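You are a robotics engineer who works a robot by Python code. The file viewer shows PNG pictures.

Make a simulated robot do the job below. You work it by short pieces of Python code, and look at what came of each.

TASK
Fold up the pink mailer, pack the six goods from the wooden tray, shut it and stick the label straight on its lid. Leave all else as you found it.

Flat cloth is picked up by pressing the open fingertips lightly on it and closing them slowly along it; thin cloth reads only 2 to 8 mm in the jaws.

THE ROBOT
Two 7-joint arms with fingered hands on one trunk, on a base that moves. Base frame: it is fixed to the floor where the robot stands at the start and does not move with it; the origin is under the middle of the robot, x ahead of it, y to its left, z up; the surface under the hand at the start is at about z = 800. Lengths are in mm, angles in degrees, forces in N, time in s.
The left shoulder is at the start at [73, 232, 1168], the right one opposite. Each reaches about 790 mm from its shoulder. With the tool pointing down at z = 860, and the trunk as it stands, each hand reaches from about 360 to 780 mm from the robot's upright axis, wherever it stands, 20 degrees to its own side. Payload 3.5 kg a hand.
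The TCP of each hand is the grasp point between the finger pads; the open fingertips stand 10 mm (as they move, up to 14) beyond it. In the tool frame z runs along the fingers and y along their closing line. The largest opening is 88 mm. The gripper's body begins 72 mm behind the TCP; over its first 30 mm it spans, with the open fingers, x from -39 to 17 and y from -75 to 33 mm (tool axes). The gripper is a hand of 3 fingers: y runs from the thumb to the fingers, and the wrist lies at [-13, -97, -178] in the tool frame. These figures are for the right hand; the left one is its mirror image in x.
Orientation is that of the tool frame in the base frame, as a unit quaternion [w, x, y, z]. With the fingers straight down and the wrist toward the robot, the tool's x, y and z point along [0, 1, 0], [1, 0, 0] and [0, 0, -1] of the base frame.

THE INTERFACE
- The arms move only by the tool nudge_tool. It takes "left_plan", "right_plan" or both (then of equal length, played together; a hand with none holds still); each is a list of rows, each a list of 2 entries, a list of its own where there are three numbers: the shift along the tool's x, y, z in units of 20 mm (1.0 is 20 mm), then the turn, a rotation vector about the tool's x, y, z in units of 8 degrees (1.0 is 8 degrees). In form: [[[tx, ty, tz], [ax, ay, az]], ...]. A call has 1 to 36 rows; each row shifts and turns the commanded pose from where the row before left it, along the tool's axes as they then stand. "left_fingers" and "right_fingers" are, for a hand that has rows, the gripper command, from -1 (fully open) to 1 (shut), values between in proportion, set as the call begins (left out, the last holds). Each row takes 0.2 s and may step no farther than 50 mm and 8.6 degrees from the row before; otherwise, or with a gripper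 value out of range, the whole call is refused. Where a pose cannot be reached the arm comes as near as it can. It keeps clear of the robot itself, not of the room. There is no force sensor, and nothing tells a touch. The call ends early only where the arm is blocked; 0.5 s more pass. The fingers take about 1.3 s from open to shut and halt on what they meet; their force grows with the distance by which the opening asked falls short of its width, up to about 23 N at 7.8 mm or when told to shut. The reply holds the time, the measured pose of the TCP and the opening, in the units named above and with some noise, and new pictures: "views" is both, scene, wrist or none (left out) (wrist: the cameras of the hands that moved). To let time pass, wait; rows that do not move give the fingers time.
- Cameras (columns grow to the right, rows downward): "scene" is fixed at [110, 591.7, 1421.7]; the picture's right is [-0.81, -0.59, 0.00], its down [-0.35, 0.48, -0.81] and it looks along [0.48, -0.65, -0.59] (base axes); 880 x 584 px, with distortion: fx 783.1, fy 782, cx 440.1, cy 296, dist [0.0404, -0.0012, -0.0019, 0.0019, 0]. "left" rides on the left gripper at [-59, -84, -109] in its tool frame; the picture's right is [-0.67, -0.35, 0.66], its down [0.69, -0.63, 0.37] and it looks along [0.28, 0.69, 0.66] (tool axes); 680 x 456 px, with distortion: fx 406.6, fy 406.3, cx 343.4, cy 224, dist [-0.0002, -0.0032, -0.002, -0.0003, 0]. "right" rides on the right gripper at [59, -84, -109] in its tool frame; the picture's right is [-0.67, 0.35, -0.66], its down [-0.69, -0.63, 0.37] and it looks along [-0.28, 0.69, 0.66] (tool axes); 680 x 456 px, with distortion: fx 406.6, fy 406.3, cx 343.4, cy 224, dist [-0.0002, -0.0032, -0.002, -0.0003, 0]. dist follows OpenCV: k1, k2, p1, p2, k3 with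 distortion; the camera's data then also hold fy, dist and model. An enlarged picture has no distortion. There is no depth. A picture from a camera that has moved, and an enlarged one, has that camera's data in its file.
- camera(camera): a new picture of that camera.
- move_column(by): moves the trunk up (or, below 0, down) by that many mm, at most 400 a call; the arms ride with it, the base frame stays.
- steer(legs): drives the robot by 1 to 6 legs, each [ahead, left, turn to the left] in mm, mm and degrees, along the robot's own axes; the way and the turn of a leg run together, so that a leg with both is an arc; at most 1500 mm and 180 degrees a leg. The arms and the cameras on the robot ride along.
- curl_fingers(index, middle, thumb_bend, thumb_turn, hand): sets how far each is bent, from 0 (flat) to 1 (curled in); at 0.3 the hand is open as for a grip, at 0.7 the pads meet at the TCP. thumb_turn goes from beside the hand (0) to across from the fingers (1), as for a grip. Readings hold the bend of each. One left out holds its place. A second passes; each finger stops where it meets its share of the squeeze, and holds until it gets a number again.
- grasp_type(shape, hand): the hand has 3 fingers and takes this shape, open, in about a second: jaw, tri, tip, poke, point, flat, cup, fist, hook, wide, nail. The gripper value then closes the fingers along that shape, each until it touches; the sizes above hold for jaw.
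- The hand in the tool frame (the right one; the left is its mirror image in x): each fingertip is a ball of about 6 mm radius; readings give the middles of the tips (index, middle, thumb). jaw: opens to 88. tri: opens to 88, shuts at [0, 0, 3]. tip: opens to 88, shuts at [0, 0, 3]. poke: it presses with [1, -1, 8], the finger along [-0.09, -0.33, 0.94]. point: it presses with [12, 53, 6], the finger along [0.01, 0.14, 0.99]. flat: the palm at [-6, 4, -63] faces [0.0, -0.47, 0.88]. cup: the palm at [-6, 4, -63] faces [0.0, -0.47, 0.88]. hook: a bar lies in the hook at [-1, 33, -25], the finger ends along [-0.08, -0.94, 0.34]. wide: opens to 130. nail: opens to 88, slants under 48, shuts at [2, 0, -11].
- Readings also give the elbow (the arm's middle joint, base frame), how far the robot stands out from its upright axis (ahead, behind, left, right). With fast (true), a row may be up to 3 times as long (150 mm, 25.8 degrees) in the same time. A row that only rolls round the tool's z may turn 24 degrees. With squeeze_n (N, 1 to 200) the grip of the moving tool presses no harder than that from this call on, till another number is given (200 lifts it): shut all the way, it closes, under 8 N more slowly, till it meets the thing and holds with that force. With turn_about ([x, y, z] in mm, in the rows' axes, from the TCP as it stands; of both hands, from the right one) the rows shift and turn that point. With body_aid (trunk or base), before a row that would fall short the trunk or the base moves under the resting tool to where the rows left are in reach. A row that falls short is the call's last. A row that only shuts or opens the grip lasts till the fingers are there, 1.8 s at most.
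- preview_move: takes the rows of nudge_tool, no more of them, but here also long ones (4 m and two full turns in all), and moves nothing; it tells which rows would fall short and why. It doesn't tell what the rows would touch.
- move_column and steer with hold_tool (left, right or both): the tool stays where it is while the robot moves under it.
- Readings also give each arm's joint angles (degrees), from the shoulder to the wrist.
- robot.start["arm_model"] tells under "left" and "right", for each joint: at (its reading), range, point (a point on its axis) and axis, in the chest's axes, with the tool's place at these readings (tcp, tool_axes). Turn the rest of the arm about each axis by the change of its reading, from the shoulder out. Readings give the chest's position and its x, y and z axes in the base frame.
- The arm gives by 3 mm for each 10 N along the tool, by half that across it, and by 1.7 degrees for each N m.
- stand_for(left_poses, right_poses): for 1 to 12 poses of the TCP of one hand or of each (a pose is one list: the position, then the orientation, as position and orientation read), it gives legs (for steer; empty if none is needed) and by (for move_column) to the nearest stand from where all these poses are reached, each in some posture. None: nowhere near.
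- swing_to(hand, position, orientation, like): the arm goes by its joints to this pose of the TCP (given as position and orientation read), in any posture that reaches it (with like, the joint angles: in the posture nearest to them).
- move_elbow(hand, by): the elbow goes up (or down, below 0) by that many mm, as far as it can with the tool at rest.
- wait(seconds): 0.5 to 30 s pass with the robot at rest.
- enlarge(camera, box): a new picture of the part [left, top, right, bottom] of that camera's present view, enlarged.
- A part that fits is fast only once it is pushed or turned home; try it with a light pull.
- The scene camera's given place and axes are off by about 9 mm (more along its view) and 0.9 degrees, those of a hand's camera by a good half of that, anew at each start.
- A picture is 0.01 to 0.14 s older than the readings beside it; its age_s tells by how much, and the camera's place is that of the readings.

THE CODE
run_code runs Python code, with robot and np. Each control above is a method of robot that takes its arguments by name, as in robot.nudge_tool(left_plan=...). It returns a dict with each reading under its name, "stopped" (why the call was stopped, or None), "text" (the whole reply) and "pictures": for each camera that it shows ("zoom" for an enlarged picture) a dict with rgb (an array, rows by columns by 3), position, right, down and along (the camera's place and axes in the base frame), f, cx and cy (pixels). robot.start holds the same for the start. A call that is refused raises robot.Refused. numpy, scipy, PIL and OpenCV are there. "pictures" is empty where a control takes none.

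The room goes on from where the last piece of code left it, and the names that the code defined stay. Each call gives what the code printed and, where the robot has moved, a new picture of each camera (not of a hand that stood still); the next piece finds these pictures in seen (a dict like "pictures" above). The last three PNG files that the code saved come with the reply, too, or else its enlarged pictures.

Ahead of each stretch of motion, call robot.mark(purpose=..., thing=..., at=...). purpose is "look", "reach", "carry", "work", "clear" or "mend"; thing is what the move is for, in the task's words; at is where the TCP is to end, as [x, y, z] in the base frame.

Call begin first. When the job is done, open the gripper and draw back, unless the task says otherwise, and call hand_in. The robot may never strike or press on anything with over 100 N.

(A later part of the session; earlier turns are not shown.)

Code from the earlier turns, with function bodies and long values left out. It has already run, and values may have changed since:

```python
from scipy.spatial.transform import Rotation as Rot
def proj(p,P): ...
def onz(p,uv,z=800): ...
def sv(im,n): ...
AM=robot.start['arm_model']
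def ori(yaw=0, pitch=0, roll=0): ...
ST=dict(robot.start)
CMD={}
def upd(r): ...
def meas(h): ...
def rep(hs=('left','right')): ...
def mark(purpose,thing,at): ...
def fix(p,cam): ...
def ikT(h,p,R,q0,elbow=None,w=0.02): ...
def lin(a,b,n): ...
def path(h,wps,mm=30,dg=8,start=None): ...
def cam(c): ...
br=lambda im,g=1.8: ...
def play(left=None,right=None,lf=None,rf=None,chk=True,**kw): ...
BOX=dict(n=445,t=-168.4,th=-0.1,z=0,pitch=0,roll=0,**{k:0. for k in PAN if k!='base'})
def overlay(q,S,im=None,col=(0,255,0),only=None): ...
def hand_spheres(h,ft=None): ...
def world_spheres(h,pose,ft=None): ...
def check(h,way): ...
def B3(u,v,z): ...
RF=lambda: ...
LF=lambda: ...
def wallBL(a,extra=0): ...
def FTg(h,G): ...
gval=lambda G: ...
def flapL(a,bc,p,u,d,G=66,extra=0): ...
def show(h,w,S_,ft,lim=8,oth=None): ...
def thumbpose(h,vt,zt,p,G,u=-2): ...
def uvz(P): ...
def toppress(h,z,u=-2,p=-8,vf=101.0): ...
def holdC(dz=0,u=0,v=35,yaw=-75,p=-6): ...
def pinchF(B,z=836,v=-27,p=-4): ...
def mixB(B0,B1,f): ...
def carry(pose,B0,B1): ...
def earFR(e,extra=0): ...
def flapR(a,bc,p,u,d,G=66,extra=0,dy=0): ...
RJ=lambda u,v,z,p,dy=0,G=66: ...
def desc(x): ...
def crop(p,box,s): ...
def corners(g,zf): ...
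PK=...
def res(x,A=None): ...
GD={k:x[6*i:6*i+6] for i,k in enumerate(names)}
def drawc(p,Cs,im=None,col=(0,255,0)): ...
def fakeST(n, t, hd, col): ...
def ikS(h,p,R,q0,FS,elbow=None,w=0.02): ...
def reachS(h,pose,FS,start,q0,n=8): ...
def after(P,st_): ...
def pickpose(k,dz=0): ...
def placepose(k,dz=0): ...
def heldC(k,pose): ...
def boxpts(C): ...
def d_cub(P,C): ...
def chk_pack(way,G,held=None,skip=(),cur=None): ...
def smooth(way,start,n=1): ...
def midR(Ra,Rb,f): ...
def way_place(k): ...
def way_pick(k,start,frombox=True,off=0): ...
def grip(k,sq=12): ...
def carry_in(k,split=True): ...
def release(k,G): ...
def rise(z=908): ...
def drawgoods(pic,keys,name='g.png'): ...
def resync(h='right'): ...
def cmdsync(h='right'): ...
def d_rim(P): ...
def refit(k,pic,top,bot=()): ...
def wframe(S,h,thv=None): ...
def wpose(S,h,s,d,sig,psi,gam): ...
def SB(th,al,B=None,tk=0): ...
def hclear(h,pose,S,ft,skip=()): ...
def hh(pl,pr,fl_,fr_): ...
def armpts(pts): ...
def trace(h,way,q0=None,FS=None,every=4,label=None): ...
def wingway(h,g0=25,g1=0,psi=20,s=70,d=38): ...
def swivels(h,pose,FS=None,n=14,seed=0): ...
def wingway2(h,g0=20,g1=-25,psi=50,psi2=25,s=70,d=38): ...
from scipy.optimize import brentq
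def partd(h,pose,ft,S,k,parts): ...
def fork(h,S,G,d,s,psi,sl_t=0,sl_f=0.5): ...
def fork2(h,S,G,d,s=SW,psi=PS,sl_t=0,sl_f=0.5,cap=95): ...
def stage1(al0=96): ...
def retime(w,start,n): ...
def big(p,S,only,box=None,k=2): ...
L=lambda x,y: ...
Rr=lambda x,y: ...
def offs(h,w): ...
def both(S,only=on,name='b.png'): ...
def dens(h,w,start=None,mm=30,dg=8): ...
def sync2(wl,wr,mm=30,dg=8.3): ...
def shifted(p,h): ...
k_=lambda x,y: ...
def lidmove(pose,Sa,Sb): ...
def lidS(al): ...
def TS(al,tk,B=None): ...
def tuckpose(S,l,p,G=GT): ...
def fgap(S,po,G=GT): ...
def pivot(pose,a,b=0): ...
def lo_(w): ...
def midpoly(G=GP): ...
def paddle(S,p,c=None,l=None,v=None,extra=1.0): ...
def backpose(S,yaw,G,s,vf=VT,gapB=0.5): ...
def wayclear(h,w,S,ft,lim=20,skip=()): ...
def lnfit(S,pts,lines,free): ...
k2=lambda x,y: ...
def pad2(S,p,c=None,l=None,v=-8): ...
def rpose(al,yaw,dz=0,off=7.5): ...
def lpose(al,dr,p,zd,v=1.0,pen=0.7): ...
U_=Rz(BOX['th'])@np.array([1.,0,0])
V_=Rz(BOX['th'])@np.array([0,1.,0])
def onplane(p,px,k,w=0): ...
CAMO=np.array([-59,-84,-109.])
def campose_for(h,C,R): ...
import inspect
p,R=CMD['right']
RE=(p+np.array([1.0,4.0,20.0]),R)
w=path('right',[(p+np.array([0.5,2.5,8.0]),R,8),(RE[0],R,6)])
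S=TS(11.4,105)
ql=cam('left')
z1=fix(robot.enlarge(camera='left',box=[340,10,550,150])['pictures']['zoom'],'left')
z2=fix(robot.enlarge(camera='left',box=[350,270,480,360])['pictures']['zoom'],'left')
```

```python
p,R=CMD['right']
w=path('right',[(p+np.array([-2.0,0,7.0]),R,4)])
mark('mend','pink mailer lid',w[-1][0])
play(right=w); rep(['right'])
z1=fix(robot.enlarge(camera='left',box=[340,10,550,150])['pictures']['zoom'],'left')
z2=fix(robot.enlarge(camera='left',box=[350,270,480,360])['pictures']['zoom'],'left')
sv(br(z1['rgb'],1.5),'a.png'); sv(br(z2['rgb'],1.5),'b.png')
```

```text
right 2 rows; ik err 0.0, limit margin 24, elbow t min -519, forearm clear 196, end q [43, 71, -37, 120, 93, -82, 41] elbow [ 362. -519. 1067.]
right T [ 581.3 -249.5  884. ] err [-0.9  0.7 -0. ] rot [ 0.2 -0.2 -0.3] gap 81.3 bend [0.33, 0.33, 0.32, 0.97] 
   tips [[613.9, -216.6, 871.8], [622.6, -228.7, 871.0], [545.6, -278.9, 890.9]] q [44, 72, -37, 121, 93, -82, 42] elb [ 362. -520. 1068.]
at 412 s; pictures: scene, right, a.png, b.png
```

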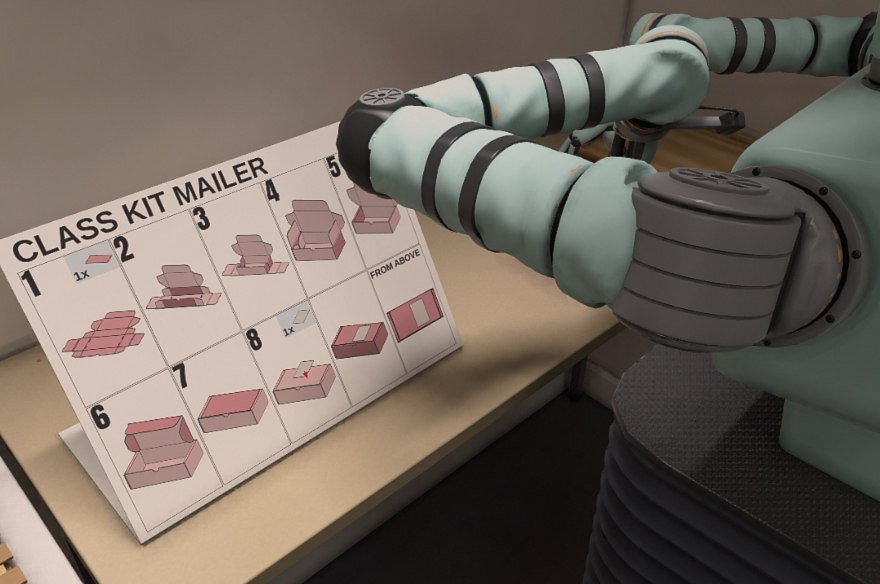

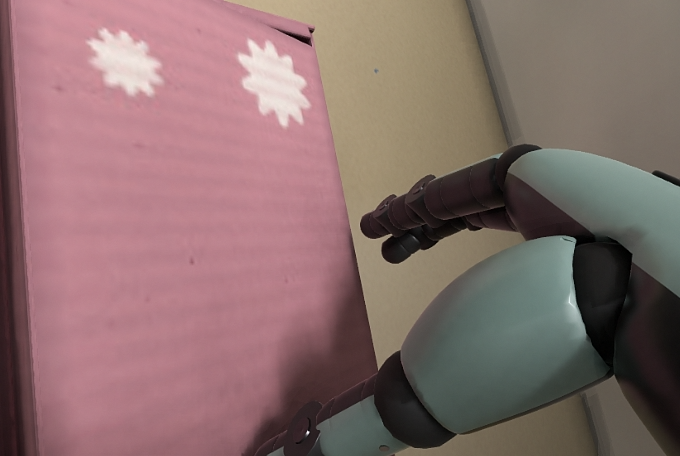

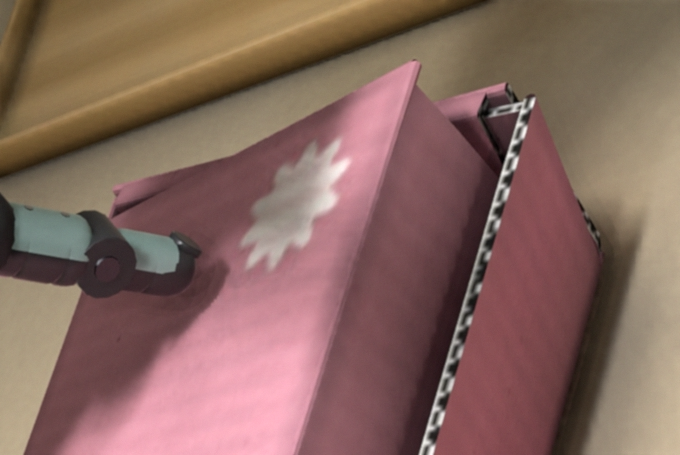

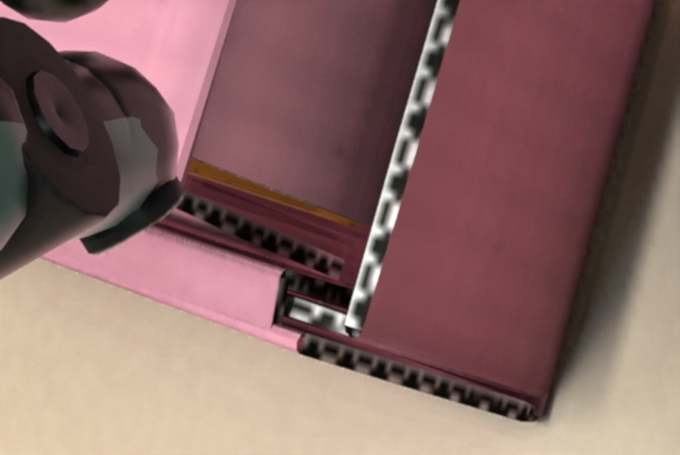

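```python
S=TS(13.5,105)
def B3z(u,v,z): return B3(u,v,z-802)
print(B3z(0,0,862), uvz(B3z(-150,-105,1020)))
FS=fakeST(123,-30,3.6,80)
ftR=RF()
res=[]
for dist in (200,240,280):
  C=B3z(-30-dist*np.cos(np.radians(58)),-103,821+dist*np.sin(np.radians(58)))
  tg=B3z(-35,-95,830)
  for yaw in (20,40,60,80):
    for pit in (-35,-25,-14,0):
      for roll in (-15,0,15):
        R=ori(yaw,pit,roll); P=campose_for('right',C,R)
        d=R.T@(tg-C); d/=np.linalg.norm(d)
        x,y,z_=d@np.array([-0.67,0.35,-0.66]),d@np.array([-0.69,-0.63,0.37]),d@np.array([-0.28,0.69,0.66])
        px=(343+406*x/z_,224+406*y/z_)
        if not(40<px[0]<640 and 30<px[1]<426): continue
        N,Ps,r=world_spheres('right',P,ftR); e_=(tg-C)/np.linalg.norm(tg-C)
        al_=(Ps-C)@e_; occ=(np.linalg.norm(Ps-C-al_[:,None]*e_,axis=1)-r)[al_>45].min()
        cl=min(hclear('right',P,S,ftR).values())
        if occ<10 or cl<15: continue
        q_,e,pts,m=reachS('right',P,FS,CMD['right'],ST['right_joint angles'])
        wd=np.linalg.norm(pts[5]-pts[1])
        if e<2 and m.min()>3: res.append((np.linalg.norm(P[0]-CMD['right'][0])+2*np.degrees(np.linalg.norm(Rot.from_matrix(R@CMD['right'][1].T).as_rotvec())) if 'Rot' in globals() else 0,dist,yaw,pit,roll,P[0].round(0).tolist(),np.round(px),round(occ),round(cl),m.min().round(),round(wd),pts[3].round(0).tolist()))
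for r_ in sorted(res,key=lambda a:a[0])[:14]: print(r_)
```

```text
[ 556.29047654 -226.50338271  862.        ] [-150. -105. 1020.]
(np.float64(134.18977846764108), 240, 40, 0, 0, [498.0, -316.0, 916.0], array([260., 343.]), 14, 24, np.float64(7.0), 271, [251.0, -532.0, 1263.0])
(np.float64(136.94725386873017), 200, 40, 0, -15, [536.0, -336.0, 901.0], array([173., 282.]), 39, 18, np.float64(9.0), 277, [247.0, -559.0, 1180.0])
(np.float64(154.37155423841864), 240, 60, 0, -15, [512.0, -294.0, 935.0], array([170., 372.]), 25, 40, np.float64(6.0), 264, [235.0, -563.0, 1156.0])
(np.float64(157.74449928898045), 240, 40, 0, -15, [515.0, -336.0, 935.0], array([173., 285.]), 38, 46, np.float64(5.0), 258, [210.0, -567.0, 1140.0])
(np.float64(162.921329663337), 280, 40, 0, 0, [477.0, -315.0, 949.0], array([261., 345.]), 13, 52, np.float64(4.0), 257, [187.0, -567.0, 1115.0])
(np.float64(164.52486503572152), 280, 40, -14, 0, [455.0, -334.0, 932.0], array([326., 270.]), 14, 23, np.float64(3.0), 251, [234.0, -523.0, 1286.0])
(np.float64(183.21237118912836), 240, 20, 0, 0, [495.0, -351.0, 916.0], array([228., 270.]), 30, 27, np.float64(3.0), 252, [235.0, -524.0, 1284.0])
(np.float64(192.2233946548557), 200, 20, 0, -15, [525.0, -376.0, 901.0], array([148., 202.]), 51, 33, np.float64(5.0), 262, [251.0, -543.0, 1237.0])
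(np.float64(201.01738267502867), 200, 20, -14, -15, [502.0, -385.0, 883.0], array([238., 140.]), 45, 24, np.float64(8.0), 273, [258.0, -553.0, 1200.0])
(np.float64(223.5497183732283), 200, 20, -25, -15, [482.0, -392.0, 874.0], array([307.,  97.]), 41, 25, np.float64(10.0), 283, [269.0, -555.0, 1179.0])
(np.float64(230.60394600869756), 240, 20, -25, 0, [444.0, -370.0, 890.0], array([356., 142.]), 20, 15, np.float64(7.0), 271, [248.0, -541.0, 1243.0])
(np.float64(237.20217767294616), 240, 20, -25, -15, [461.0, -392.0, 907.0], array([307., 100.]), 40, 39, np.float64(5.0), 258, [252.0, -544.0, 1234.0])
(np.float64(252.73375381517536), 200, 20, -35, -15, [462.0, -399.0, 869.0], array([372.,  58.]), 36, 28, np.float64(12.0), 294, [282.0, -553.0, 1166.0])
(np.float64(266.23197592584086), 240, 20, -35, 0, [422.0, -378.0, 887.0], array([413.,  92.]), 22, 31, np.float64(9.0), 278, [255.0, -548.0, 1222.0])
at 412 s; pictures: none, as the robot has not moved
```

```python
print({k:ST[k] for k in ST if 'joint' not in k and 'tip' not in k and ('chest' in k or 'trunk' in k or 'base' in k or 'stand' in k or 'column' in k)})
def search(FS,dz):
  res=[]; st0=(CMD['right'][0]+[0,0,dz],CMD['right'][1])
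  q0=ikS('right',st0[0],st0[1],np.array(ST['right_joint angles'],float),FS)[0]
  for dist in (200,240,280):
    C=B3z(-30-dist*np.cos(np.radians(58)),-103,821+dist*np.sin(np.radians(58))); tg=B3z(-35,-95,830)
    for yaw in (30,40,60):
      for pit in (-14,0,10):
        for roll in (-15,-8,0):
          R=ori(yaw,pit,roll); P=campose_for('right',C,R)
          d=R.T@(tg-C); d/=np.linalg.norm(d)
          x,y,z_=d@np.array([-0.67,0.35,-0.66]),d@np.array([-0.69,-0.63,0.37]),d@np.array([-0.28,0.69,0.66])
          px=(343+406*x/z_,224+406*y/z_)
          if not(40<px[0]<640 and 30<px[1]<426): continue
          N,Ps,r=world_spheres('right',P,ftR); e_=(tg-C)/np.linalg.norm(tg-C)
          al_=(Ps-C)@e_; occ=(np.linalg.norm(Ps-C-al_[:,None]*e_,axis=1)-r)[al_>45].min()
          cl=min(hclear('right',P,S,ftR).values())
          if occ<15 or cl<15: continue
          q_,e,pts,m=reachS('right',P,FS,st0,q0)
          if e<2: res.append((round(np.linalg.norm(P[0]-st0[0])),dist,yaw,pit,roll,P[0].round(0).tolist(),np.round(px).tolist(),round(occ),round(cl),round(m.min()),int(m.argmin())+1,round(np.linalg.norm(pts[5]-pts[1])),pts[3].round(0).tolist()))
  for r_ in sorted(res)[:10]: print(r_)
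q_,e,pts=ikT('right',*CMD['right'],np.array(ST['right_joint angles'],float)); print(pts.round(0))
search(fakeST(123,-30,3.6,180),100)
```

```text
{'trunk travel left (down, up)': [-217.0, 238.0], 'stands out': [511.0, 264.0, 306.0, 572.0], 'chest position': [132.8, -60.8, 1138.9], 'chest axes': [[0.9807, -0.1203, -0.1538], [0.122, 0.9925, 0.0014], [0.1525, -0.0201, 0.9881]]}
[[ 189. -204. 1134.]
 [ 207. -269. 1137.]
 [ 246. -348. 1117.]
 [ 362. -519. 1067.]
 [ 437. -459. 1066.]
 [ 545. -298. 1078.]
 [ 563. -283. 1028.]]
(97, 240, 60, 0, -15, [512.0, -294.0, 935.0], [170.0, 372.0], 25, 40, 19, 4, 321, [227.0, -552.0, 1167.0])
(101, 240, 40, 10, -15, [526.0, -327.0, 950.0], [109.0, 342.0], 43, 56, 16, 4, 311, [188.0, -558.0, 1164.0])
(101, 240, 40, 10, -8, [520.0, -317.0, 941.0], [156.0, 374.0], 28, 44, 19, 4, 322, [192.0, -557.0, 1163.0])
(103, 280, 60, 0, -15, [491.0, -294.0, 968.0], [169.0, 375.0], 25, 70, 12, 4, 290, [216.0, -561.0, 1203.0])
(107, 280, 40, 10, -8, [499.0, -316.0, 975.0], [157.0, 377.0], 28, 81, 12, 4, 292, [179.0, -566.0, 1201.0])
(108, 200, 40, 10, -15, [547.0, -327.0, 917.0], [108.0, 339.0], 43, 33, 24, 4, 343, [201.0, -546.0, 1132.0])
(108, 280, 40, 10, -15, [505.0, -326.0, 984.0], [109.0, 345.0], 42, 90, 10, 4, 281, [176.0, -566.0, 1202.0])
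(110, 200, 40, 10, -8, [541.0, -317.0, 907.0], [156.0, 371.0], 29, 20, 26, 4, 354, [205.0, -545.0, 1133.0])
(114, 240, 30, 10, 0, [513.0, -325.0, 932.0], [195.0, 366.0], 21, 43, 20, 4, 327, [181.0, -557.0, 1159.0])
(116, 240, 30, 10, -8, [519.0, -338.0, 941.0], [143.0, 332.0], 38, 55, 17, 4, 315, [179.0, -558.0, 1161.0])
at 412 s; pictures: none, as the robot has not moved
```

```python
C=B3z(-30-240*np.cos(np.radians(58)),-103,821+240*np.sin(np.radians(58)))
LK=campose_for('right',C,ori(45,5,-12))
mark('look','pink mailer, right front corner',LK[0])
r=upd(robot.move_column(by=90)); print(r['stopped'])
for h in('left','right'): print(h,meas(h)[0].round(1),CMD[h][0].round(1))
print(ST['chest position'],ST['trunk travel left (down, up)'])
```

```text
None
left [ 457.4 -128.8 1056.5] [ 455.6 -125.5  968.5]
right [ 583.9 -250.4  972.6] [ 582.2 -250.2  884. ]
[106.5, -58.2, 1230.4] [-307.0, 148.0]
at 414 s; pictures: scene, right, left
```

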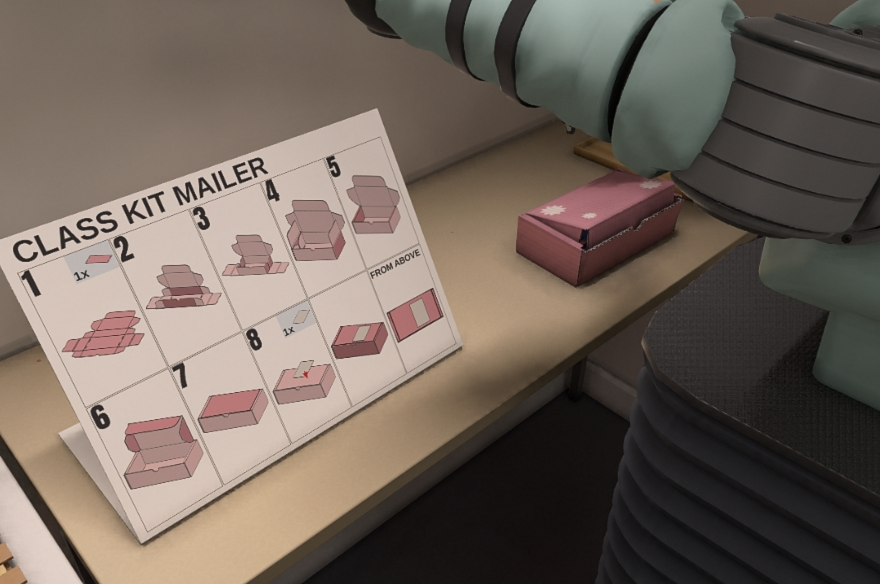

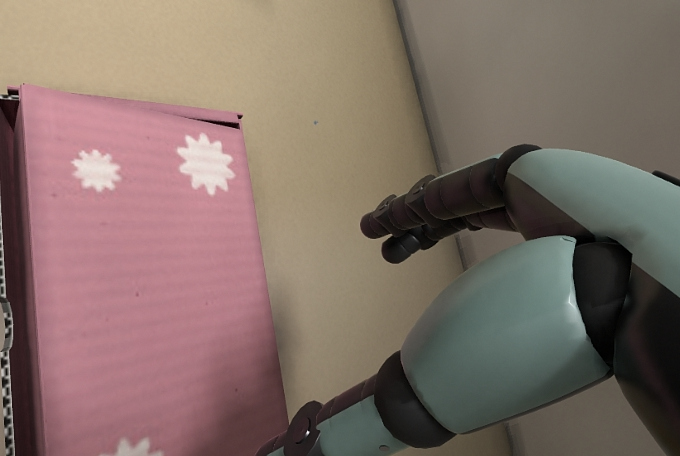

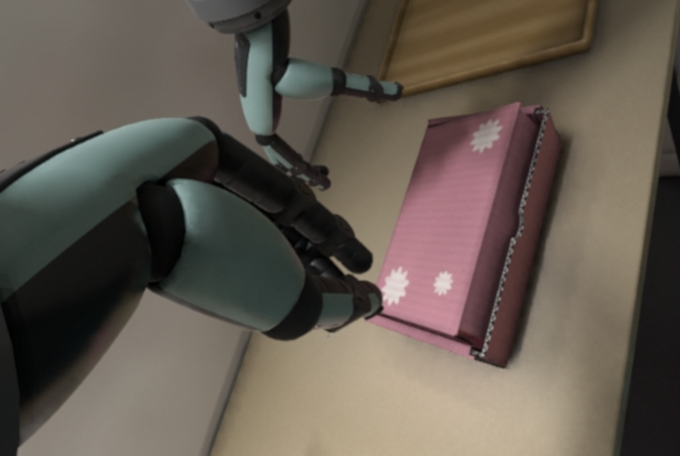

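```python
for h in('left','right'):
    CMD[h]=(CMD[h][0]+[0,0,90],CMD[h][1]); d=cmdsync(h); CMD[h]=(CMD[h][0]+d,CMD[h][1])
w=path('right',[LK],mm=22)
print(wayclear('right',w,S,ftR), min(hh(CMD['left'],p_,LF(),ftR) for p_ in w))
play(right=w); rep(['right'])
qr=cam('right'); px=proj(qr,B3z(-40,-95,840)[None])[0]; print(px, uvz(qr['position']))
bxx=[int(px[0]-60),int(px[1]-45),int(px[0]+60),int(px[1]+45)]
z1=fix(robot.enlarge(camera='right',box=bxx)['pictures']['zoom'],'right'); sv(br(z1['rgb'],1.8),'a.png')
```

```text
cmd offset [ 0.4 -0.1 -0.6]
cmd offset [0.1 0.7 0.1]
{} 90.03881442034286
right 5 rows; ik err 0.0, limit margin 13, elbow t min -568, forearm clear 278, end q [14, 90, -38, 131, 51, -35, 32] elbow [ 237. -568. 1217.]
right T [ 517.6 -316.7  939.3] err [-0.2 -0.4  1.4] rot [ 0.  -0.1 -0.1] gap 81.3 bend [0.33, 0.33, 0.32, 0.97] 
   tips [[548.7, -280.3, 939.7], [558.4, -291.5, 941.8], [484.9, -349.5, 932.9]] q [14, 91, -38, 131, 51, -36, 33] elb [ 237. -568. 1217.]
[161.50762857 365.05425966] [-149.5  -95.7 1017.3]
at 416 s; pictures: scene, right, a.png
```

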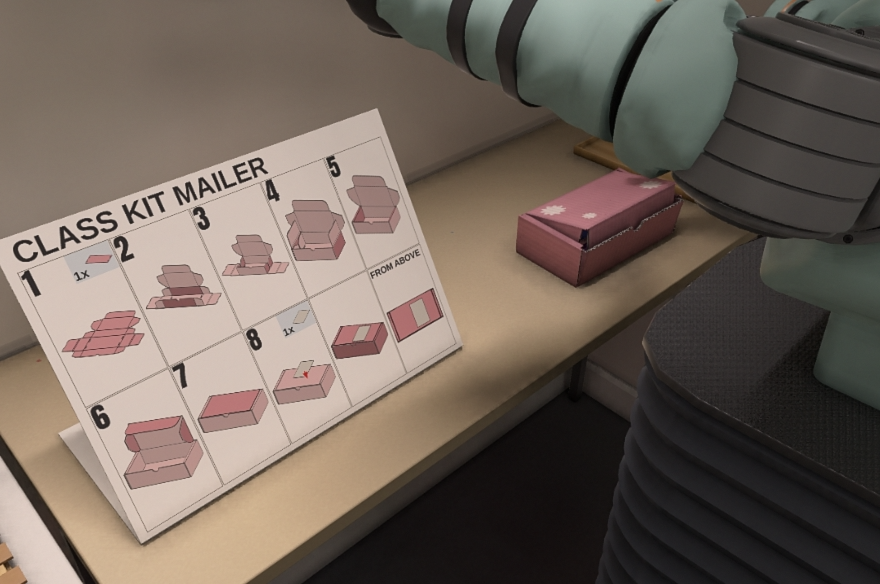

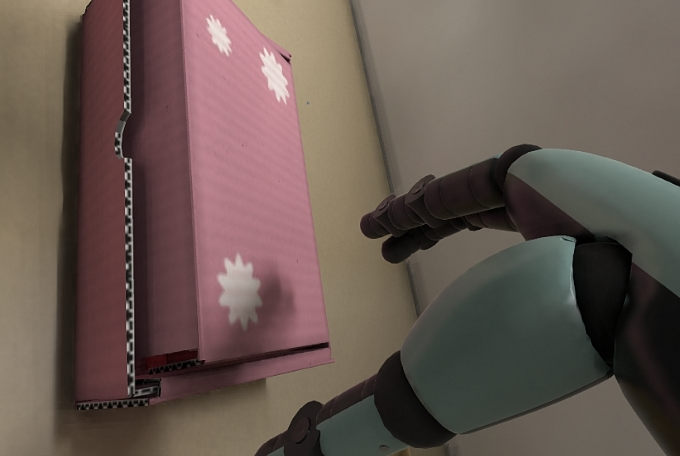

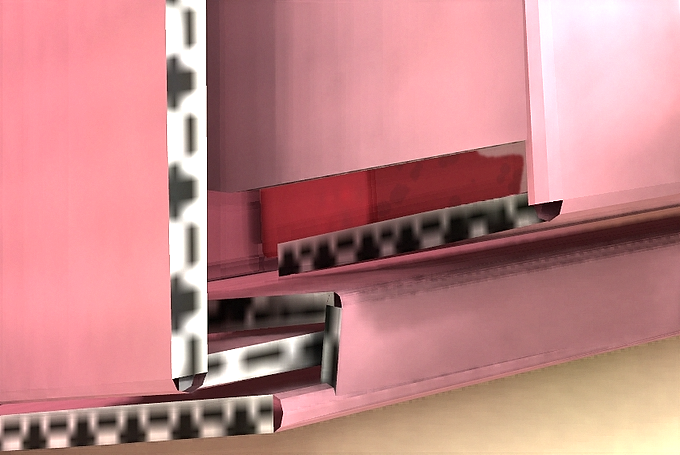

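```python
def uz(p,px,z): return uvz(onz(p,np.array(px,float),z))
for nm,px,z_ in [('wing low inner',(278,242),831),('wing low outer',(280,275),831),('wing top inner',(527,194),884),('wing top outer',(535,222),884),('red bottom right',(263,257),802.5),('red top front left',(368,170),821),('red top front right',(372,222),821),('red bottom left',(259,188),802.5),('tuck end top',(527,141),884),('tuck end low',(259,188),848),('wall top inner front',(340,293),862),('wall top outer',(283,428),862),('wall foot',(230,270),802.5),('wall foot2',(275,262),802.5)]:
    print(nm,uz(z1,px,z_))
z2=fix(robot.enlarge(camera='right',box=[130,340,190,385])['pictures']['zoom'],'right'); sv(br(z2['rgb'],1.5),'a.png')
z3=fix(robot.enlarge(camera='right',box=[190,310,350,410])['pictures']['zoom'],'right'); sv(br(z3['rgb'],1.5),'b.png')
```

```text
wing low inner [-40.8 -95.3 831. ]
wing low outer [-40.7 -98.2 831. ]
wing top inner [-52.8 -94.9 884. ]
wing top outer [-52.3 -96.9 884. ]
red bottom right [-25.8 -96.5 802.5]
red top front left [-25.4 -89.8 821. ]
red top front right [-25.1 -94.9 821. ]
red bottom left [-26.1 -89.6 802.5]
tuck end top [-52.6 -91.2 884. ]
tuck end low [-52.2 -90.9 848. ]
wall top inner front [-54.  -99.9 862. ]
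wall top outer [ -58.8 -108.6  862. ]
wall foot [-29.3 -97.3 802.5]
wall foot2 [-24.5 -97.2 802.5]
at 416 s; pictures: a.png, b.png
```

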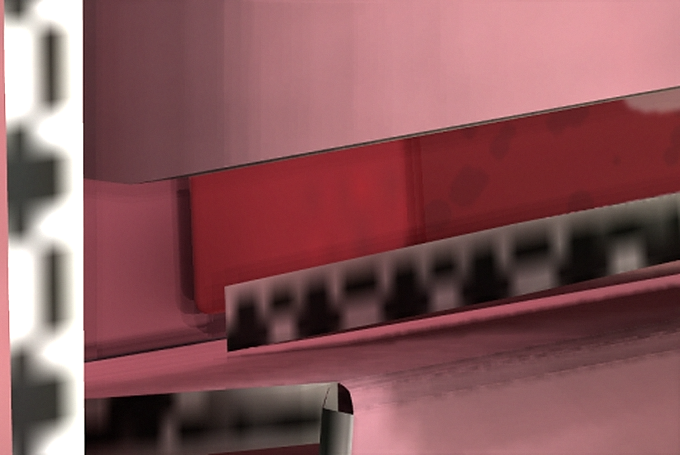

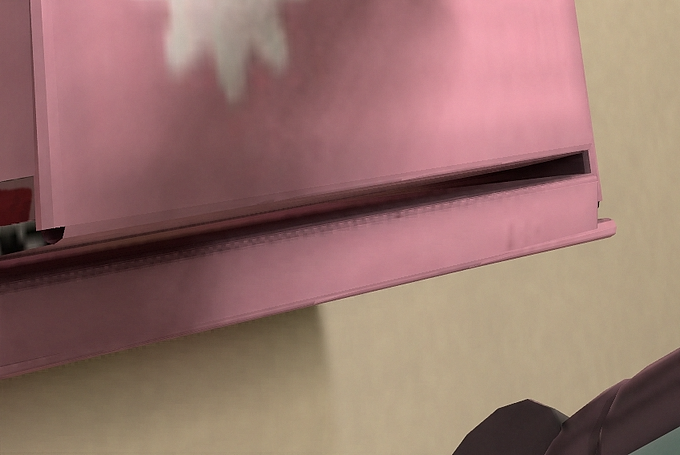

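```python
ftL=LF(); print(ftL.round(1))
N,P_,r_=hand_spheres('left',ftL); print(sorted(set(N)))
def tapway(R,zt=826,run=90,push=36,u=0):
    # pose at first touch: the leading sphere below the rim touches v=110.3
    Pw=P_@R.T; tipc=(ftL@R.T).min(0)[2]
    z0=zt-tipc; ok=(Pw[:,2]+z0-r_*0.7)<864
    lead=(Pw@V_-r_); lead=np.where(ok,lead,999); i=lead.argmin()
    base=B3z(u,110.3,0); p=base-U_*(Pw[i]@U_)-V_*lead[i]; p[2]=z0
    hi=ok&(Pw[:,2]+z0>zt+18); sec=lead[hi].min()-lead[i]
    return p,N[i],Pw[i,2]+z0,sec
out=[]
for yaw in(-20,-35,-50):
  for pit in(0,12,24):
    for roll in(-25,-12,0,12):
        R=ori(yaw,pit,roll); p,nm,zc,sec=tapway(R)
        if sec<2: continue
        way=path('left',[(p+V_*95+[0,0,60],R),(p+V_*95,R),(p-V_*36,R)],mm=30)
        o=trace('left',way,every=0); lo,hi=np.array(AM['left']['range']).T
        e=max(a[1] for a in o); m=min(np.minimum(a[0]-lo,hi-a[0]).min() for a in o[-6:]); c=min(a[3] for a in o)
        cl=wayclear('left',way,S,ftL,lim=99,skip=('oL','sL','wL','lid','tuck','F','B','oR','sR','wR'))
        print(yaw,pit,roll,nm,round(zc),'sec %.1f e %.1f m %.0f card %.0f'%(sec,e,m,c),min([v[0] for k,v in cl.items() if 'card' in k] or [99]),'dq',np.abs(o[-1][0]-o[-6][0]).max().round())
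```

```text
[[-5.2  7.5  3.8]
 [ 8.8  8.4  4.1]
 [-0.5 -9.2  1.7]]
['camera', 'index', 'middle', 'palm', 'thumb', 'wrist']
at 416 s; pictures: none, as the robot has not moved
```

```python
print(U_,V_)
print([(n_,p_.round(0).tolist(),round(float(a),1)) for n_,p_,a in zip(N,P_,r_) if n_ in('index','thumb')])
for yaw in(-20,-35,-50,-65):
  for pit in(0,20,35,50):
    for roll in(-35,-20,0,20):
        R=ori(yaw,pit,roll); p,nm,zc,sec=tapway(R)
        if sec<0.5: continue
        way=path('left',[(p+V_*95+[0,0,60],R),(p+V_*95,R),(p-V_*36,R)],mm=30)
        o=trace('left',way,every=0); lo,hi=np.array(AM['left']['range']).T
        e=max(a[1] for a in o); m=min(np.minimum(a[0]-lo,hi-a[0]).min() for a in o[-6:]); c=min(a[3] for a in o)
        cl=wayclear('left',way,S,ftL,lim=99,skip=('oL','sL','wL','lid','tuck','F','B','oR','sR','wR'))
        print(yaw,pit,roll,nm,round(zc),'sec %.1f e %.1f m %.0f card %.0f'%(sec,e,m,c),min([v[0] for k,v in cl.items() if 'card' in k] or [99]),'dq',np.abs(o[-1][0]-o[-6][0]).max().round())
```

```text
[ 0.99949674 -0.03172177  0.        ] [0.03172177 0.99949674 0.        ]
[('index', [-7.0, 21.0, -67.0], 8.0), ('index', [-7.0, 21.0, -62.0], 7.9), ('index', [-7.0, 22.0, -57.0], 7.9), ('index', [-7.0, 22.0, -52.0], 7.8), ('index', [-7.0, 23.0, -47.0], 7.8), ('index', [-6.0, 23.0, -41.0], 7.7), ('index', [-6.0, 24.0, -36.0], 7.6), ('index', [-6.0, 24.0, -31.0], 7.6), ('index', [-6.0, 25.0, -26.0], 7.5), ('index', [-6.0, 25.0, -26.0], 7.5), ('index', [-6.0, 23.0, -21.0], 7.4), ('index', [-6.0, 20.0, -16.0], 7.2), ('index', [-6.0, 18.0, -11.0], 7.1), ('index', [-6.0, 16.0, -6.0], 7.0), ('index', [-6.0, 16.0, -6.0], 7.0), ('index', [-5.0, 13.0, -3.0], 6.7), ('index', [-5.0, 10.0, 1.0], 6.3), ('index', [-5.0, 7.0, 4.0], 6.0), ('thumb', [-5.0, -23.0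, -74.0], 13.0), ('thumb', [-5.0, -22.0, -69.0], 12.7), ('thumb', [-4.0, -21.0, -63.0], 12.4), ('thumb', [-4.0, -20.0, -58.0], 12.1), ('thumb', [-4.0, -19.0, -52.0], 11.9), ('thumb', [-3.0, -18.0, -47.0], 11.6), ('thumb', [-3.0, -17.0, -42.0], 11.3), ('thumb', [-3.0, -16.0, -36.0], 11.0), ('thumb', [-3.0, -16.0, -36.0], 8.0), ('thumb', [-2.0, -15.0, -31.0], 7.8), ('thumb', [-2.0, -14.0, -25.0], 7.6), ('thumb', [-2.0, -13.0, -20.0], 7.4), ('thumb', [-1.0, -12.0, -15.0], 7.1), ('thumb', [-1.0, -11.0, -9.0], 6.9), ('thumb', [-1.0, -10.0, -4.0], 6.7), ('thumb', [-0.0, -9.0, 2.0], 6.5)]
-20 0 -35 index 834 sec 3.2 e 0.0 m 42 card 65 5 dq 21.0
-20 0 -20 index 840 sec 0.7 e 0.0 m 39 card 92 32 dq 22.0
-20 20 -35 index 833 sec 2.3 e 0.0 m 40 card 79 8 dq 21.0
-20 20 -20 index 831 sec 1.6 e 0.0 m 40 card 104 31 dq 22.0
-20 35 -35 index 836 sec 2.2 e 0.0 m 34 card 81 9 dq 19.0
-20 35 -20 index 835 sec 1.3 e 0.0 m 39 card 107 33 dq 21.0
-20 50 -35 index 839 sec 2.8 e 0.0 m 20 card 72 8 dq 18.0
-20 50 -20 index 839 sec 1.5 e 0.0 m 11 card 97 33 dq 21.0
-20 50 0 camera 838 sec 16.5 e 0.0 m 12 card -11 -43 dq 35.0
-20 50 20 camera 820 sec 31.6 e 0.0 m 13 card 6 -25 dq 31.0
-35 0 -35 index 842 sec 1.1 e 0.0 m 42 card 41 -6 dq 23.0
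-35 20 -20 index 843 sec 1.0 e 0.0 m 43 card 80 17 dq 21.0
-35 35 -35 index 836 sec 1.4 e 0.0 m 40 card 39 -13 dq 19.0
-35 35 -20 index 835 sec 0.5 e 0.0 m 39 card 77 13 dq 19.0
-35 50 -35 index 839 sec 2.5 e 0.0 m 33 card 28 -15 dq 18.0
-35 50 -20 index 839 sec 1.5 e 0.0 m 26 card 70 10 dq 18.0
-35 50 20 camera 820 sec 11.7 e 1.2 m 7 card -9 -37 dq 43.0
-50 20 -20 index 843 sec 0.7 e 0.0 m 44 card 44 -4 dq 19.0
-50 50 -35 index 839 sec 1.3 e 0.0 m 33 card -19 -54 dq 18.0
-50 50 -20 index 839 sec 1.4 e 0.0 m 36 card 26 -15 dq 18.0
-65 35 -35 middle 842 sec 1.0 e 0.0 m 13 card -31 -55 dq 16.0
-65 35 -20 middle 844 sec 0.8 e 0.0 m 42 card 10 -22 dq 17.0
at 416 s; pictures: none, as the robot has not moved
```

```python
GJ=70; ftL=FTg('left',GJ); N,P_,r_=hand_spheres('left',ftL); N=np.array(N); print(ftL.round(1))
def leads(R,zt=826):
    Pw=P_@R.T; z0=zt-(ftL@R.T).min(0)[2]; ok=(Pw[:,2]+z0-r_*0.7)<864; l=np.where(ok,Pw@V_-r_,999)
    o={}
    for k in('index','thumb'):
        i=np.where(N==k)[0]; j=i[l[i].argmin()]; o[k]=(l[j],Pw[j]@U_,Pw[j,2]+z0)
    return o,z0
for roll in(-10,-16):
  for pit in (0,8):
    yaw=brentq(lambda y:(lambda o:o['index'][0]-o['thumb'][0])(leads(ori(y,pit,roll))[0]),-15,15); R=ori(yaw,pit,roll); o,z0=leads(R)
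    p=B3z(0,110.3,0)-U_*(o['index'][1]+o['thumb'][1])/2-V_*o['index'][0]; p[2]=z0
    way=path('left',[(p+V_*88+[0,0,70],R),(p+V_*88,R),(p-V_*36,R)],mm=30)
    oo=trace('left',way,every=0); lo,hi=np.array(AM['left']['range']).T
    print(roll,pit,'yaw %.1f'%yaw,{k:np.round(v).tolist() for k,v in o.items()},p.round(0),'e %.1f'%max(a[1] for a in oo),'m',round(min(np.minimum(a[0]-lo,hi-a[0]).min() for a in oo)),'card',round(min(a[3] for a in oo)),oo[-6][0].round(0),oo[-1][0].round(0))
    print('   ',wayclear('left',way[:-2],S,ftL,lim=40), 'hh',round(min(hh(w_,CMD['right'],ftL,ftR) for w_ in way)))
```

```text
[[ -5.   34.5   2.5]
 [  9.   35.    3. ]
 [ -0.  -35.    2. ]]
-10 0 yaw 1.9 {'index': [-9.0, 35.0, 829.0], 'thumb': [-9.0, -35.0, 829.0]} [ 560. -107.  831.] e 0.0 m 25 card 113 [ 67.  28. -92.  97.  44. -76. 129.] [ 70.   5. -90.  77.  49. -80. 129.]
    {'tuck/thumb': (37, 13), 'oL/index': (14, 13), 'lid/thumb': (28, 13), 'B/index': (23, 13), 'wL/thumb': (25, 13), 'sL/thumb': (15, 13), 'table/middle': (20, 10), 'F/thumb': (29, 13)} hh 91
-10 8 yaw 1.7 {'index': [-9.0, 35.0, 836.0], 'thumb': [-9.0, -34.0, 864.0]} [ 560. -107.  833.] e 0.0 m 24 card 125 [ 66.  27. -95. 100.  34. -81. 136.] [ 67.   5. -92.  80.  39. -85. 135.]
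    {'wL/index': (26, 13), 'lid/thumb': (28, 13), 'tuck/thumb': (34, 13), 'oL/index': (14, 13), 'sL/thumb': (15, 13), 'table/thumb': (20, 13), 'F/thumb': (29, 13), 'B/index': (24, 13)} hh 104
-16 0 yaw 1.8 {'index': [-9.0, 35.0, 830.0], 'thumb': [-9.0, -35.0, 829.0]} [ 560. -107.  831.] e 0.0 m 24 card 108 [ 63.  30. -89.  99.  38. -70. 128.] [ 66.   8. -87.  80.  42. -75. 129.]
    {'tuck/thumb': (39, 13), 'oL/index': (14, 13), 'lid/thumb': (33, 13), 'wL/thumb': (25, 13), 'sL/thumb': (19, 13), 'table/middle': (20, 10), 'F/thumb': (29, 13), 'B/index': (24, 13)} hh 102
-16 8 yaw 1.9 {'index': [-9.0, 35.0, 837.0], 'thumb': [-9.0, -34.0, 826.0]} [ 560. -107.  833.] e 0.0 m 23 card 120 [ 61.  30. -92. 101.  27. -74. 135.] [ 64.   8. -89.  83.  32. -80. 135.]
    {'lid/index': (32, 13), 'tuck/thumb': (38, 13), 'wL/thumb': (26, 13), 'sL/thumb': (19, 13), 'oL/thumb': (14, 13), 'table/thumb': (20, 13), 'F/thumb': (29, 13), 'B/index': (25, 13)} hh 114
at 416 s; pictures: none, as the robot has not moved
```

```python
RJG=ori(1.8,0,-14); o,z0=leads(RJG)
pj=B3z(0,110.3,0)-U_*(o['index'][1]+o['thumb'][1])/2-V_*o['index'][0]; pj[2]=z0
A=(pj+V_*88,RJG); E=(pj-V_*36,RJG)
wa=path('left',[(A[0]+[-15,-10,70],ori(-5,0,-11),35),(A[0]+[0,0,15],RJG,30),(A[0],RJG,15)])
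wj=lin(A,E,3)
wr=lin(CMD['right'],(CMD['right'][0]-V_*38,CMD['right'][1]),3)
print(len(wa),wayclear('left',wa,S,ftL,lim=30), check('right',wr))
mark('reach','pink mailer',A[0])
play(left=wa,lf=gval(GJ)); rep(['left'])
ql=cam('left'); sv(overlay(ql,S,br(ql['rgb'],1.3),only=['oL','lid','F']),'a.png')
```

```text
right 3 rows; ik err 0.0, limit margin 15, elbow t min -569, forearm clear 279, end q [13, 97, -40, 127, 54, -23, 25] elbow [ 225. -569. 1251.]
9 {'table/middle': (20, 8)} True
left 9 rows; ik err 0.0, limit margin 25, elbow t min 238, forearm clear 112, end q [64, 30, -90, 98, 40, -72, 128] elbow [ 410.  295. 1106.]
left T [563.4 -18.6 832.1] err [0.5 0.5 1. ] rot [ 0.1 -0.3  0.2] gap 56.8 bend [0.44, 0.44, 0.44, 0.99] 
   tips [[597.9, -23.0, 830.8], [598.6, -8.4, 826.9], [527.1, -20.5, 828.8]] q [64, 30, -91, 99, 40, -73, 129] elb [ 413.  295. 1112.]
at 419 s; pictures: scene, left, a.png
```

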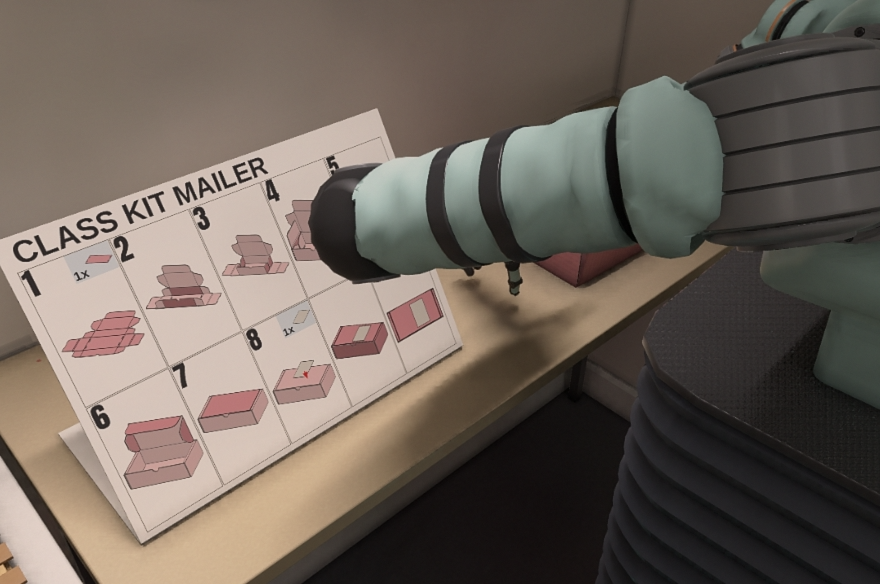

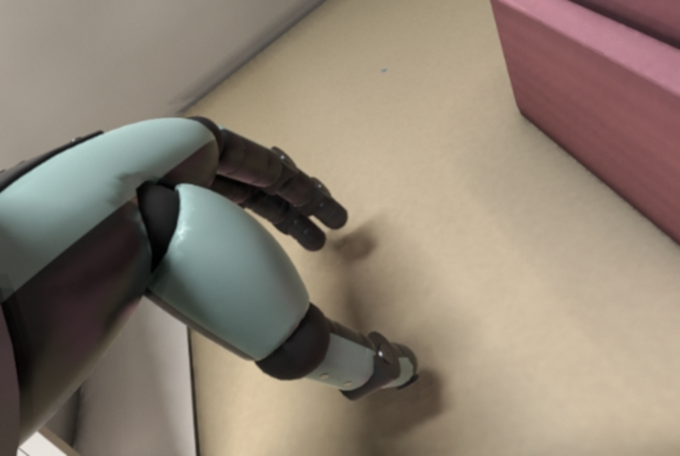

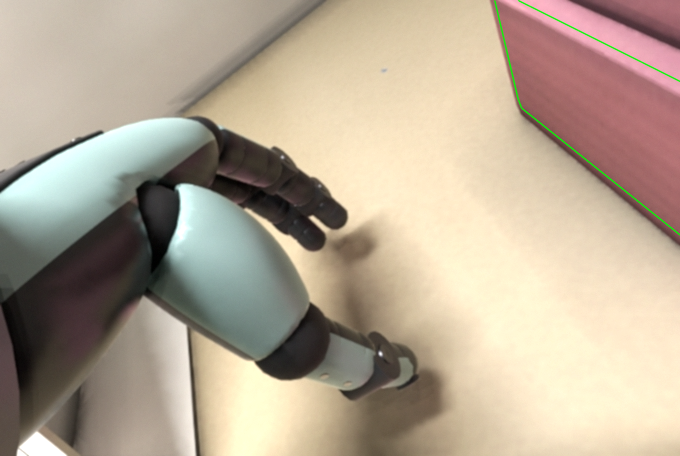

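```python
t0=ST.get('time'); mark('mend','goods in the pink mailer',E[0])
play(left=wj,right=wr); rep(['left','right']); print(t0,ST.get('time'))
BOXp=dict(BOX); BOX['n']-=V_[0]*36; BOX['t']-=V_[1]*36; S=TS(13.5,105)
qr=cam('right'); px=proj(qr,B3z(-40,-95,840)[None])[0]; print(px, uvz(qr['position']))
bxx=[int(px[0]-60),int(px[1]-45),int(px[0]+60),int(px[1]+45)]
z1=fix(robot.enlarge(camera='right',box=bxx)['pictures']['zoom'],'right'); sv(br(z1['rgb'],1.6),'a.png')
sv(overlay(qr,S,br(qr['rgb'],1.3),only=['oL','lid','F','oR']),'b.png')
```

```text
left 3 rows; ik err 0.0, limit margin 30, elbow t min 178, forearm clear 120, end q [67, 7, -89, 80, 44, -77, 129] elbow [ 417.  178. 1093.]
right 3 rows; ik err 0.0, limit margin 15, elbow t min -570, forearm clear 279, end q [12, 97, -40, 127, 53, -24, 25] elbow [ 226. -570. 1251.]
left T [ 557.4 -143.3  831.5] err [-1.6 -0.3  0.4] rot [ 0.2 -0.1  0.2] gap 57.0 bend [0.44, 0.44, 0.44, 0.99] 
   tips [[591.9, -147.8, 830.1], [592.6, -133.1, 826.2], [521.0, -145.2, 828.3]] q [67, 8, -89, 81, 44, -78, 130] elb [ 418.  181. 1094.]
right T [ 517.3 -355.7  940.1] err [ 0.7 -1.4  2.2] rot [ 0.  -0.1 -0. ] gap 81.3 bend [0.33, 0.33, 0.32, 0.97] 
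   tips [[548.4, -319.3, 940.5], [558.0, -330.5, 942.6], [484.6, -388.6, 933.7]] q [11, 98, -39, 128, 52, -24, 27] elb [ 226. -569. 1253.]
418.9 419.9
[162.45977516 360.31713307] [-149.6  -97.7 1017.4]
at 420 s; pictures: scene, right, left, a.png, b.png
```

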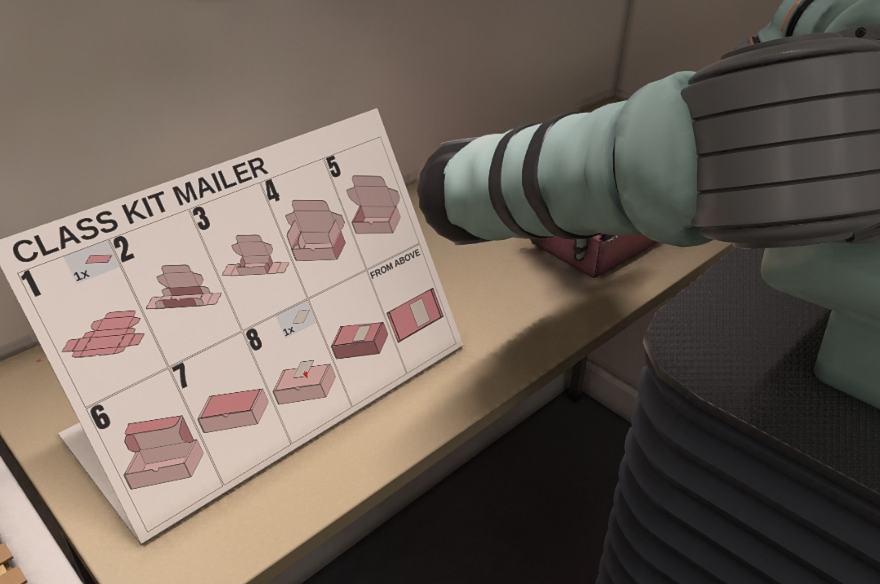

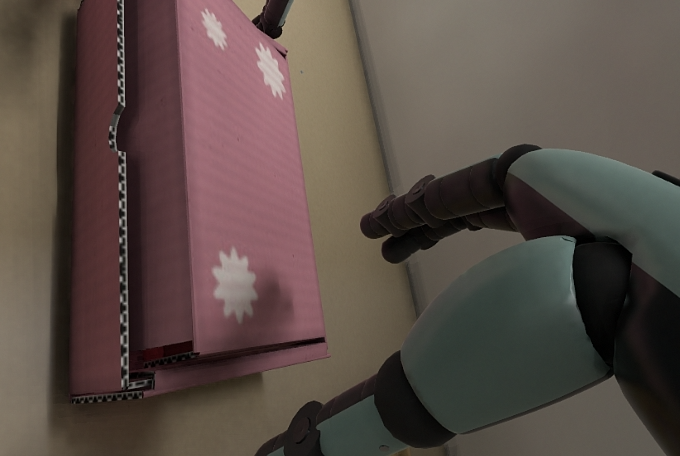

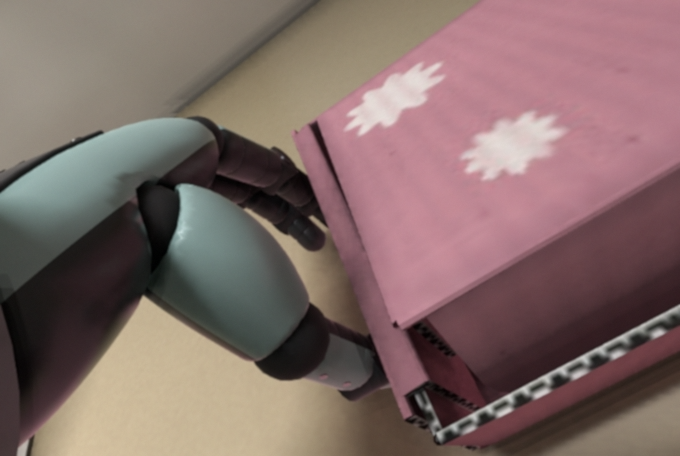

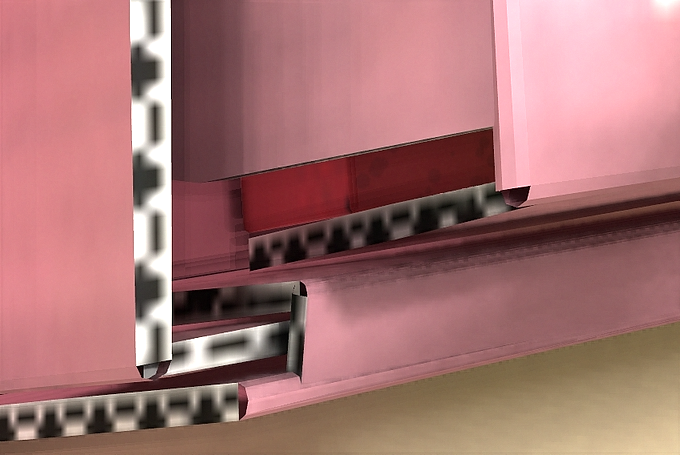

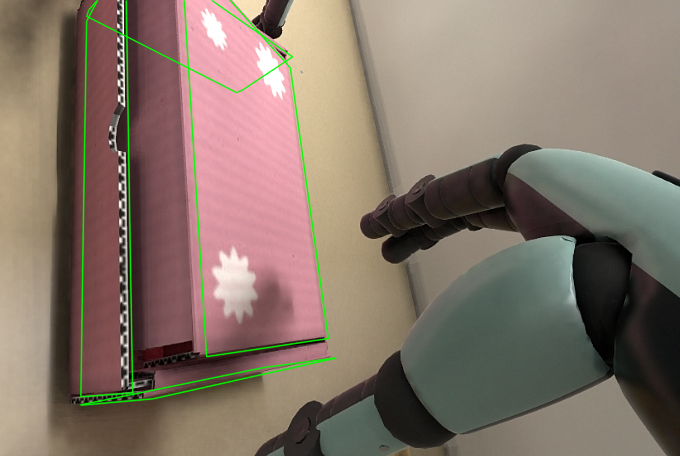

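```python
for nm,px,z_ in [('wing low inner',(248,238),831),('wing low outer',(250,269),831),('wing top inner',(494,182),884),('wing top outer',(502,210),884),('red bottom right',(243,232),802.5),('red top front right',(352,212),821),('tuck end top',(492,128),884),('wall top inner front',(304,283),862),('wall foot',(200,273),802.5),('wall foot2',(248,266),802.5)]:
    print(nm,uz(z1,px,z_))
z2=fix(robot.enlarge(camera='right',box=[135,335,195,375])['pictures']['zoom'],'right'); sv(br(z2['rgb'],1.6),'a.png')
```

```text
wing low inner [-43.6 -94.5 831. ]
wing low outer [-43.5 -97.2 831. ]
wing top inner [-55.4 -94.  884. ]
wing top outer [-54.9 -96.  884. ]
red bottom right [-27.9 -93.3 802.5]
red top front right [-27.2 -93.3 821. ]
tuck end top [-55.3 -90.2 884. ]
wall top inner front [-56.9 -98.9 862. ]
wall foot [-32.5 -96.7 802.5]
wall foot2 [-27.4 -96.7 802.5]
at 420 s; pictures: a.png
```

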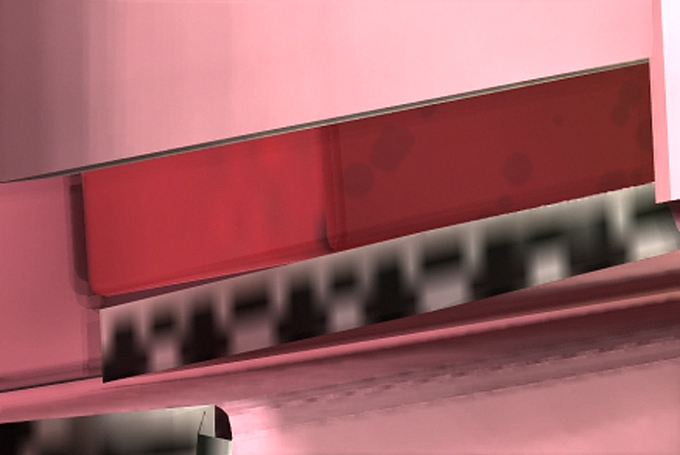

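```python
BOX['n']-=2.5; BOX['t']+=0.5; S=TS(13.5,105)
ftS=FTg('right',17); RP=ori(40,0,0)
def presspose(al,s=86,v=-8,dz=0):
    a=np.radians(al); P=B3z(53-s*np.cos(a),v,863.5+s*np.sin(a)); return (P+[0,0,11.5+dz],RP)
w=path('right',[(presspose(13.5,dz=26)[0],RP,20),(presspose(13.5,dz=5)[0],RP,11),(presspose(4)[0],RP,6),(presspose(-2.5,dz=-2)[0],RP,4)])
print(len(w),wayclear('right',w[:5],S,ftR,lim=25),[round(hh(CMD['left'],p_,ftL,ftS)) for p_ in w])
trace('right',w,every=4)
```

```text
14 {} [121, 108, 95, 83, 73, 71, 69, 69, 68, 68, 68, 69, 69, 70]
r 0 [ 16  94 -41 127  58 -29  26] e 0 m 17(j4) card 516 wr [ 427. -401. 1105.] elb [ 234. -569. 1235.]
r 4 [ 27  80 -46 126  68 -48  35] e 0 m 18(j4) card 452 wr [ 456. -341. 1099.] elb [ 277. -552. 1177.]
r 8 [ 24  76 -47 123  63 -46  34] e 0 m 21(j4) card 446 wr [ 455. -341. 1068.] elb [ 275. -548. 1155.]
r 12 [ 23  74 -48 121  60 -45  33] e 0 m 23(j4) card 443 wr [ 453. -341. 1051.] elb [ 273. -545. 1143.]
r 13 [ 23  74 -48 120  60 -44  33] e 0 m 24(j4) card 443 wr [ 453. -341. 1047.] elb [ 273. -544. 1140.]
at 420 s; pictures: none, as the robot has not moved
```

```python
mark('work','pink mailer lid',w[-1][0])
play(right=w,rf=gval(17)); rep(['right'])
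S=TS(0,100); ql=cam('left'); qr=cam('right'); both(S,only=['lid','F','oL','oR'])
```

```text
right 14 rows; ik err 0.0, limit margin 17, elbow t min -569, forearm clear 216, end q [23, 74, -48, 120, 60, -44, 33] elbow [ 273. -544. 1140.]
right T [ 518.  -268.8  872.8] err [-1.5  0.1  3.6] rot [0.  0.  0.1] gap 2.9 bend [0.69, 0.69, 0.69, 1.0] 
   tips [[520.2, -259.8, 869.7], [530.3, -271.4, 869.8], [511.1, -275.0, 869.9]] q [22, 74, -47, 122, 59, -45, 34] elb [ 269. -547. 1143.]
at 423 s; pictures: scene, right, b.png
```

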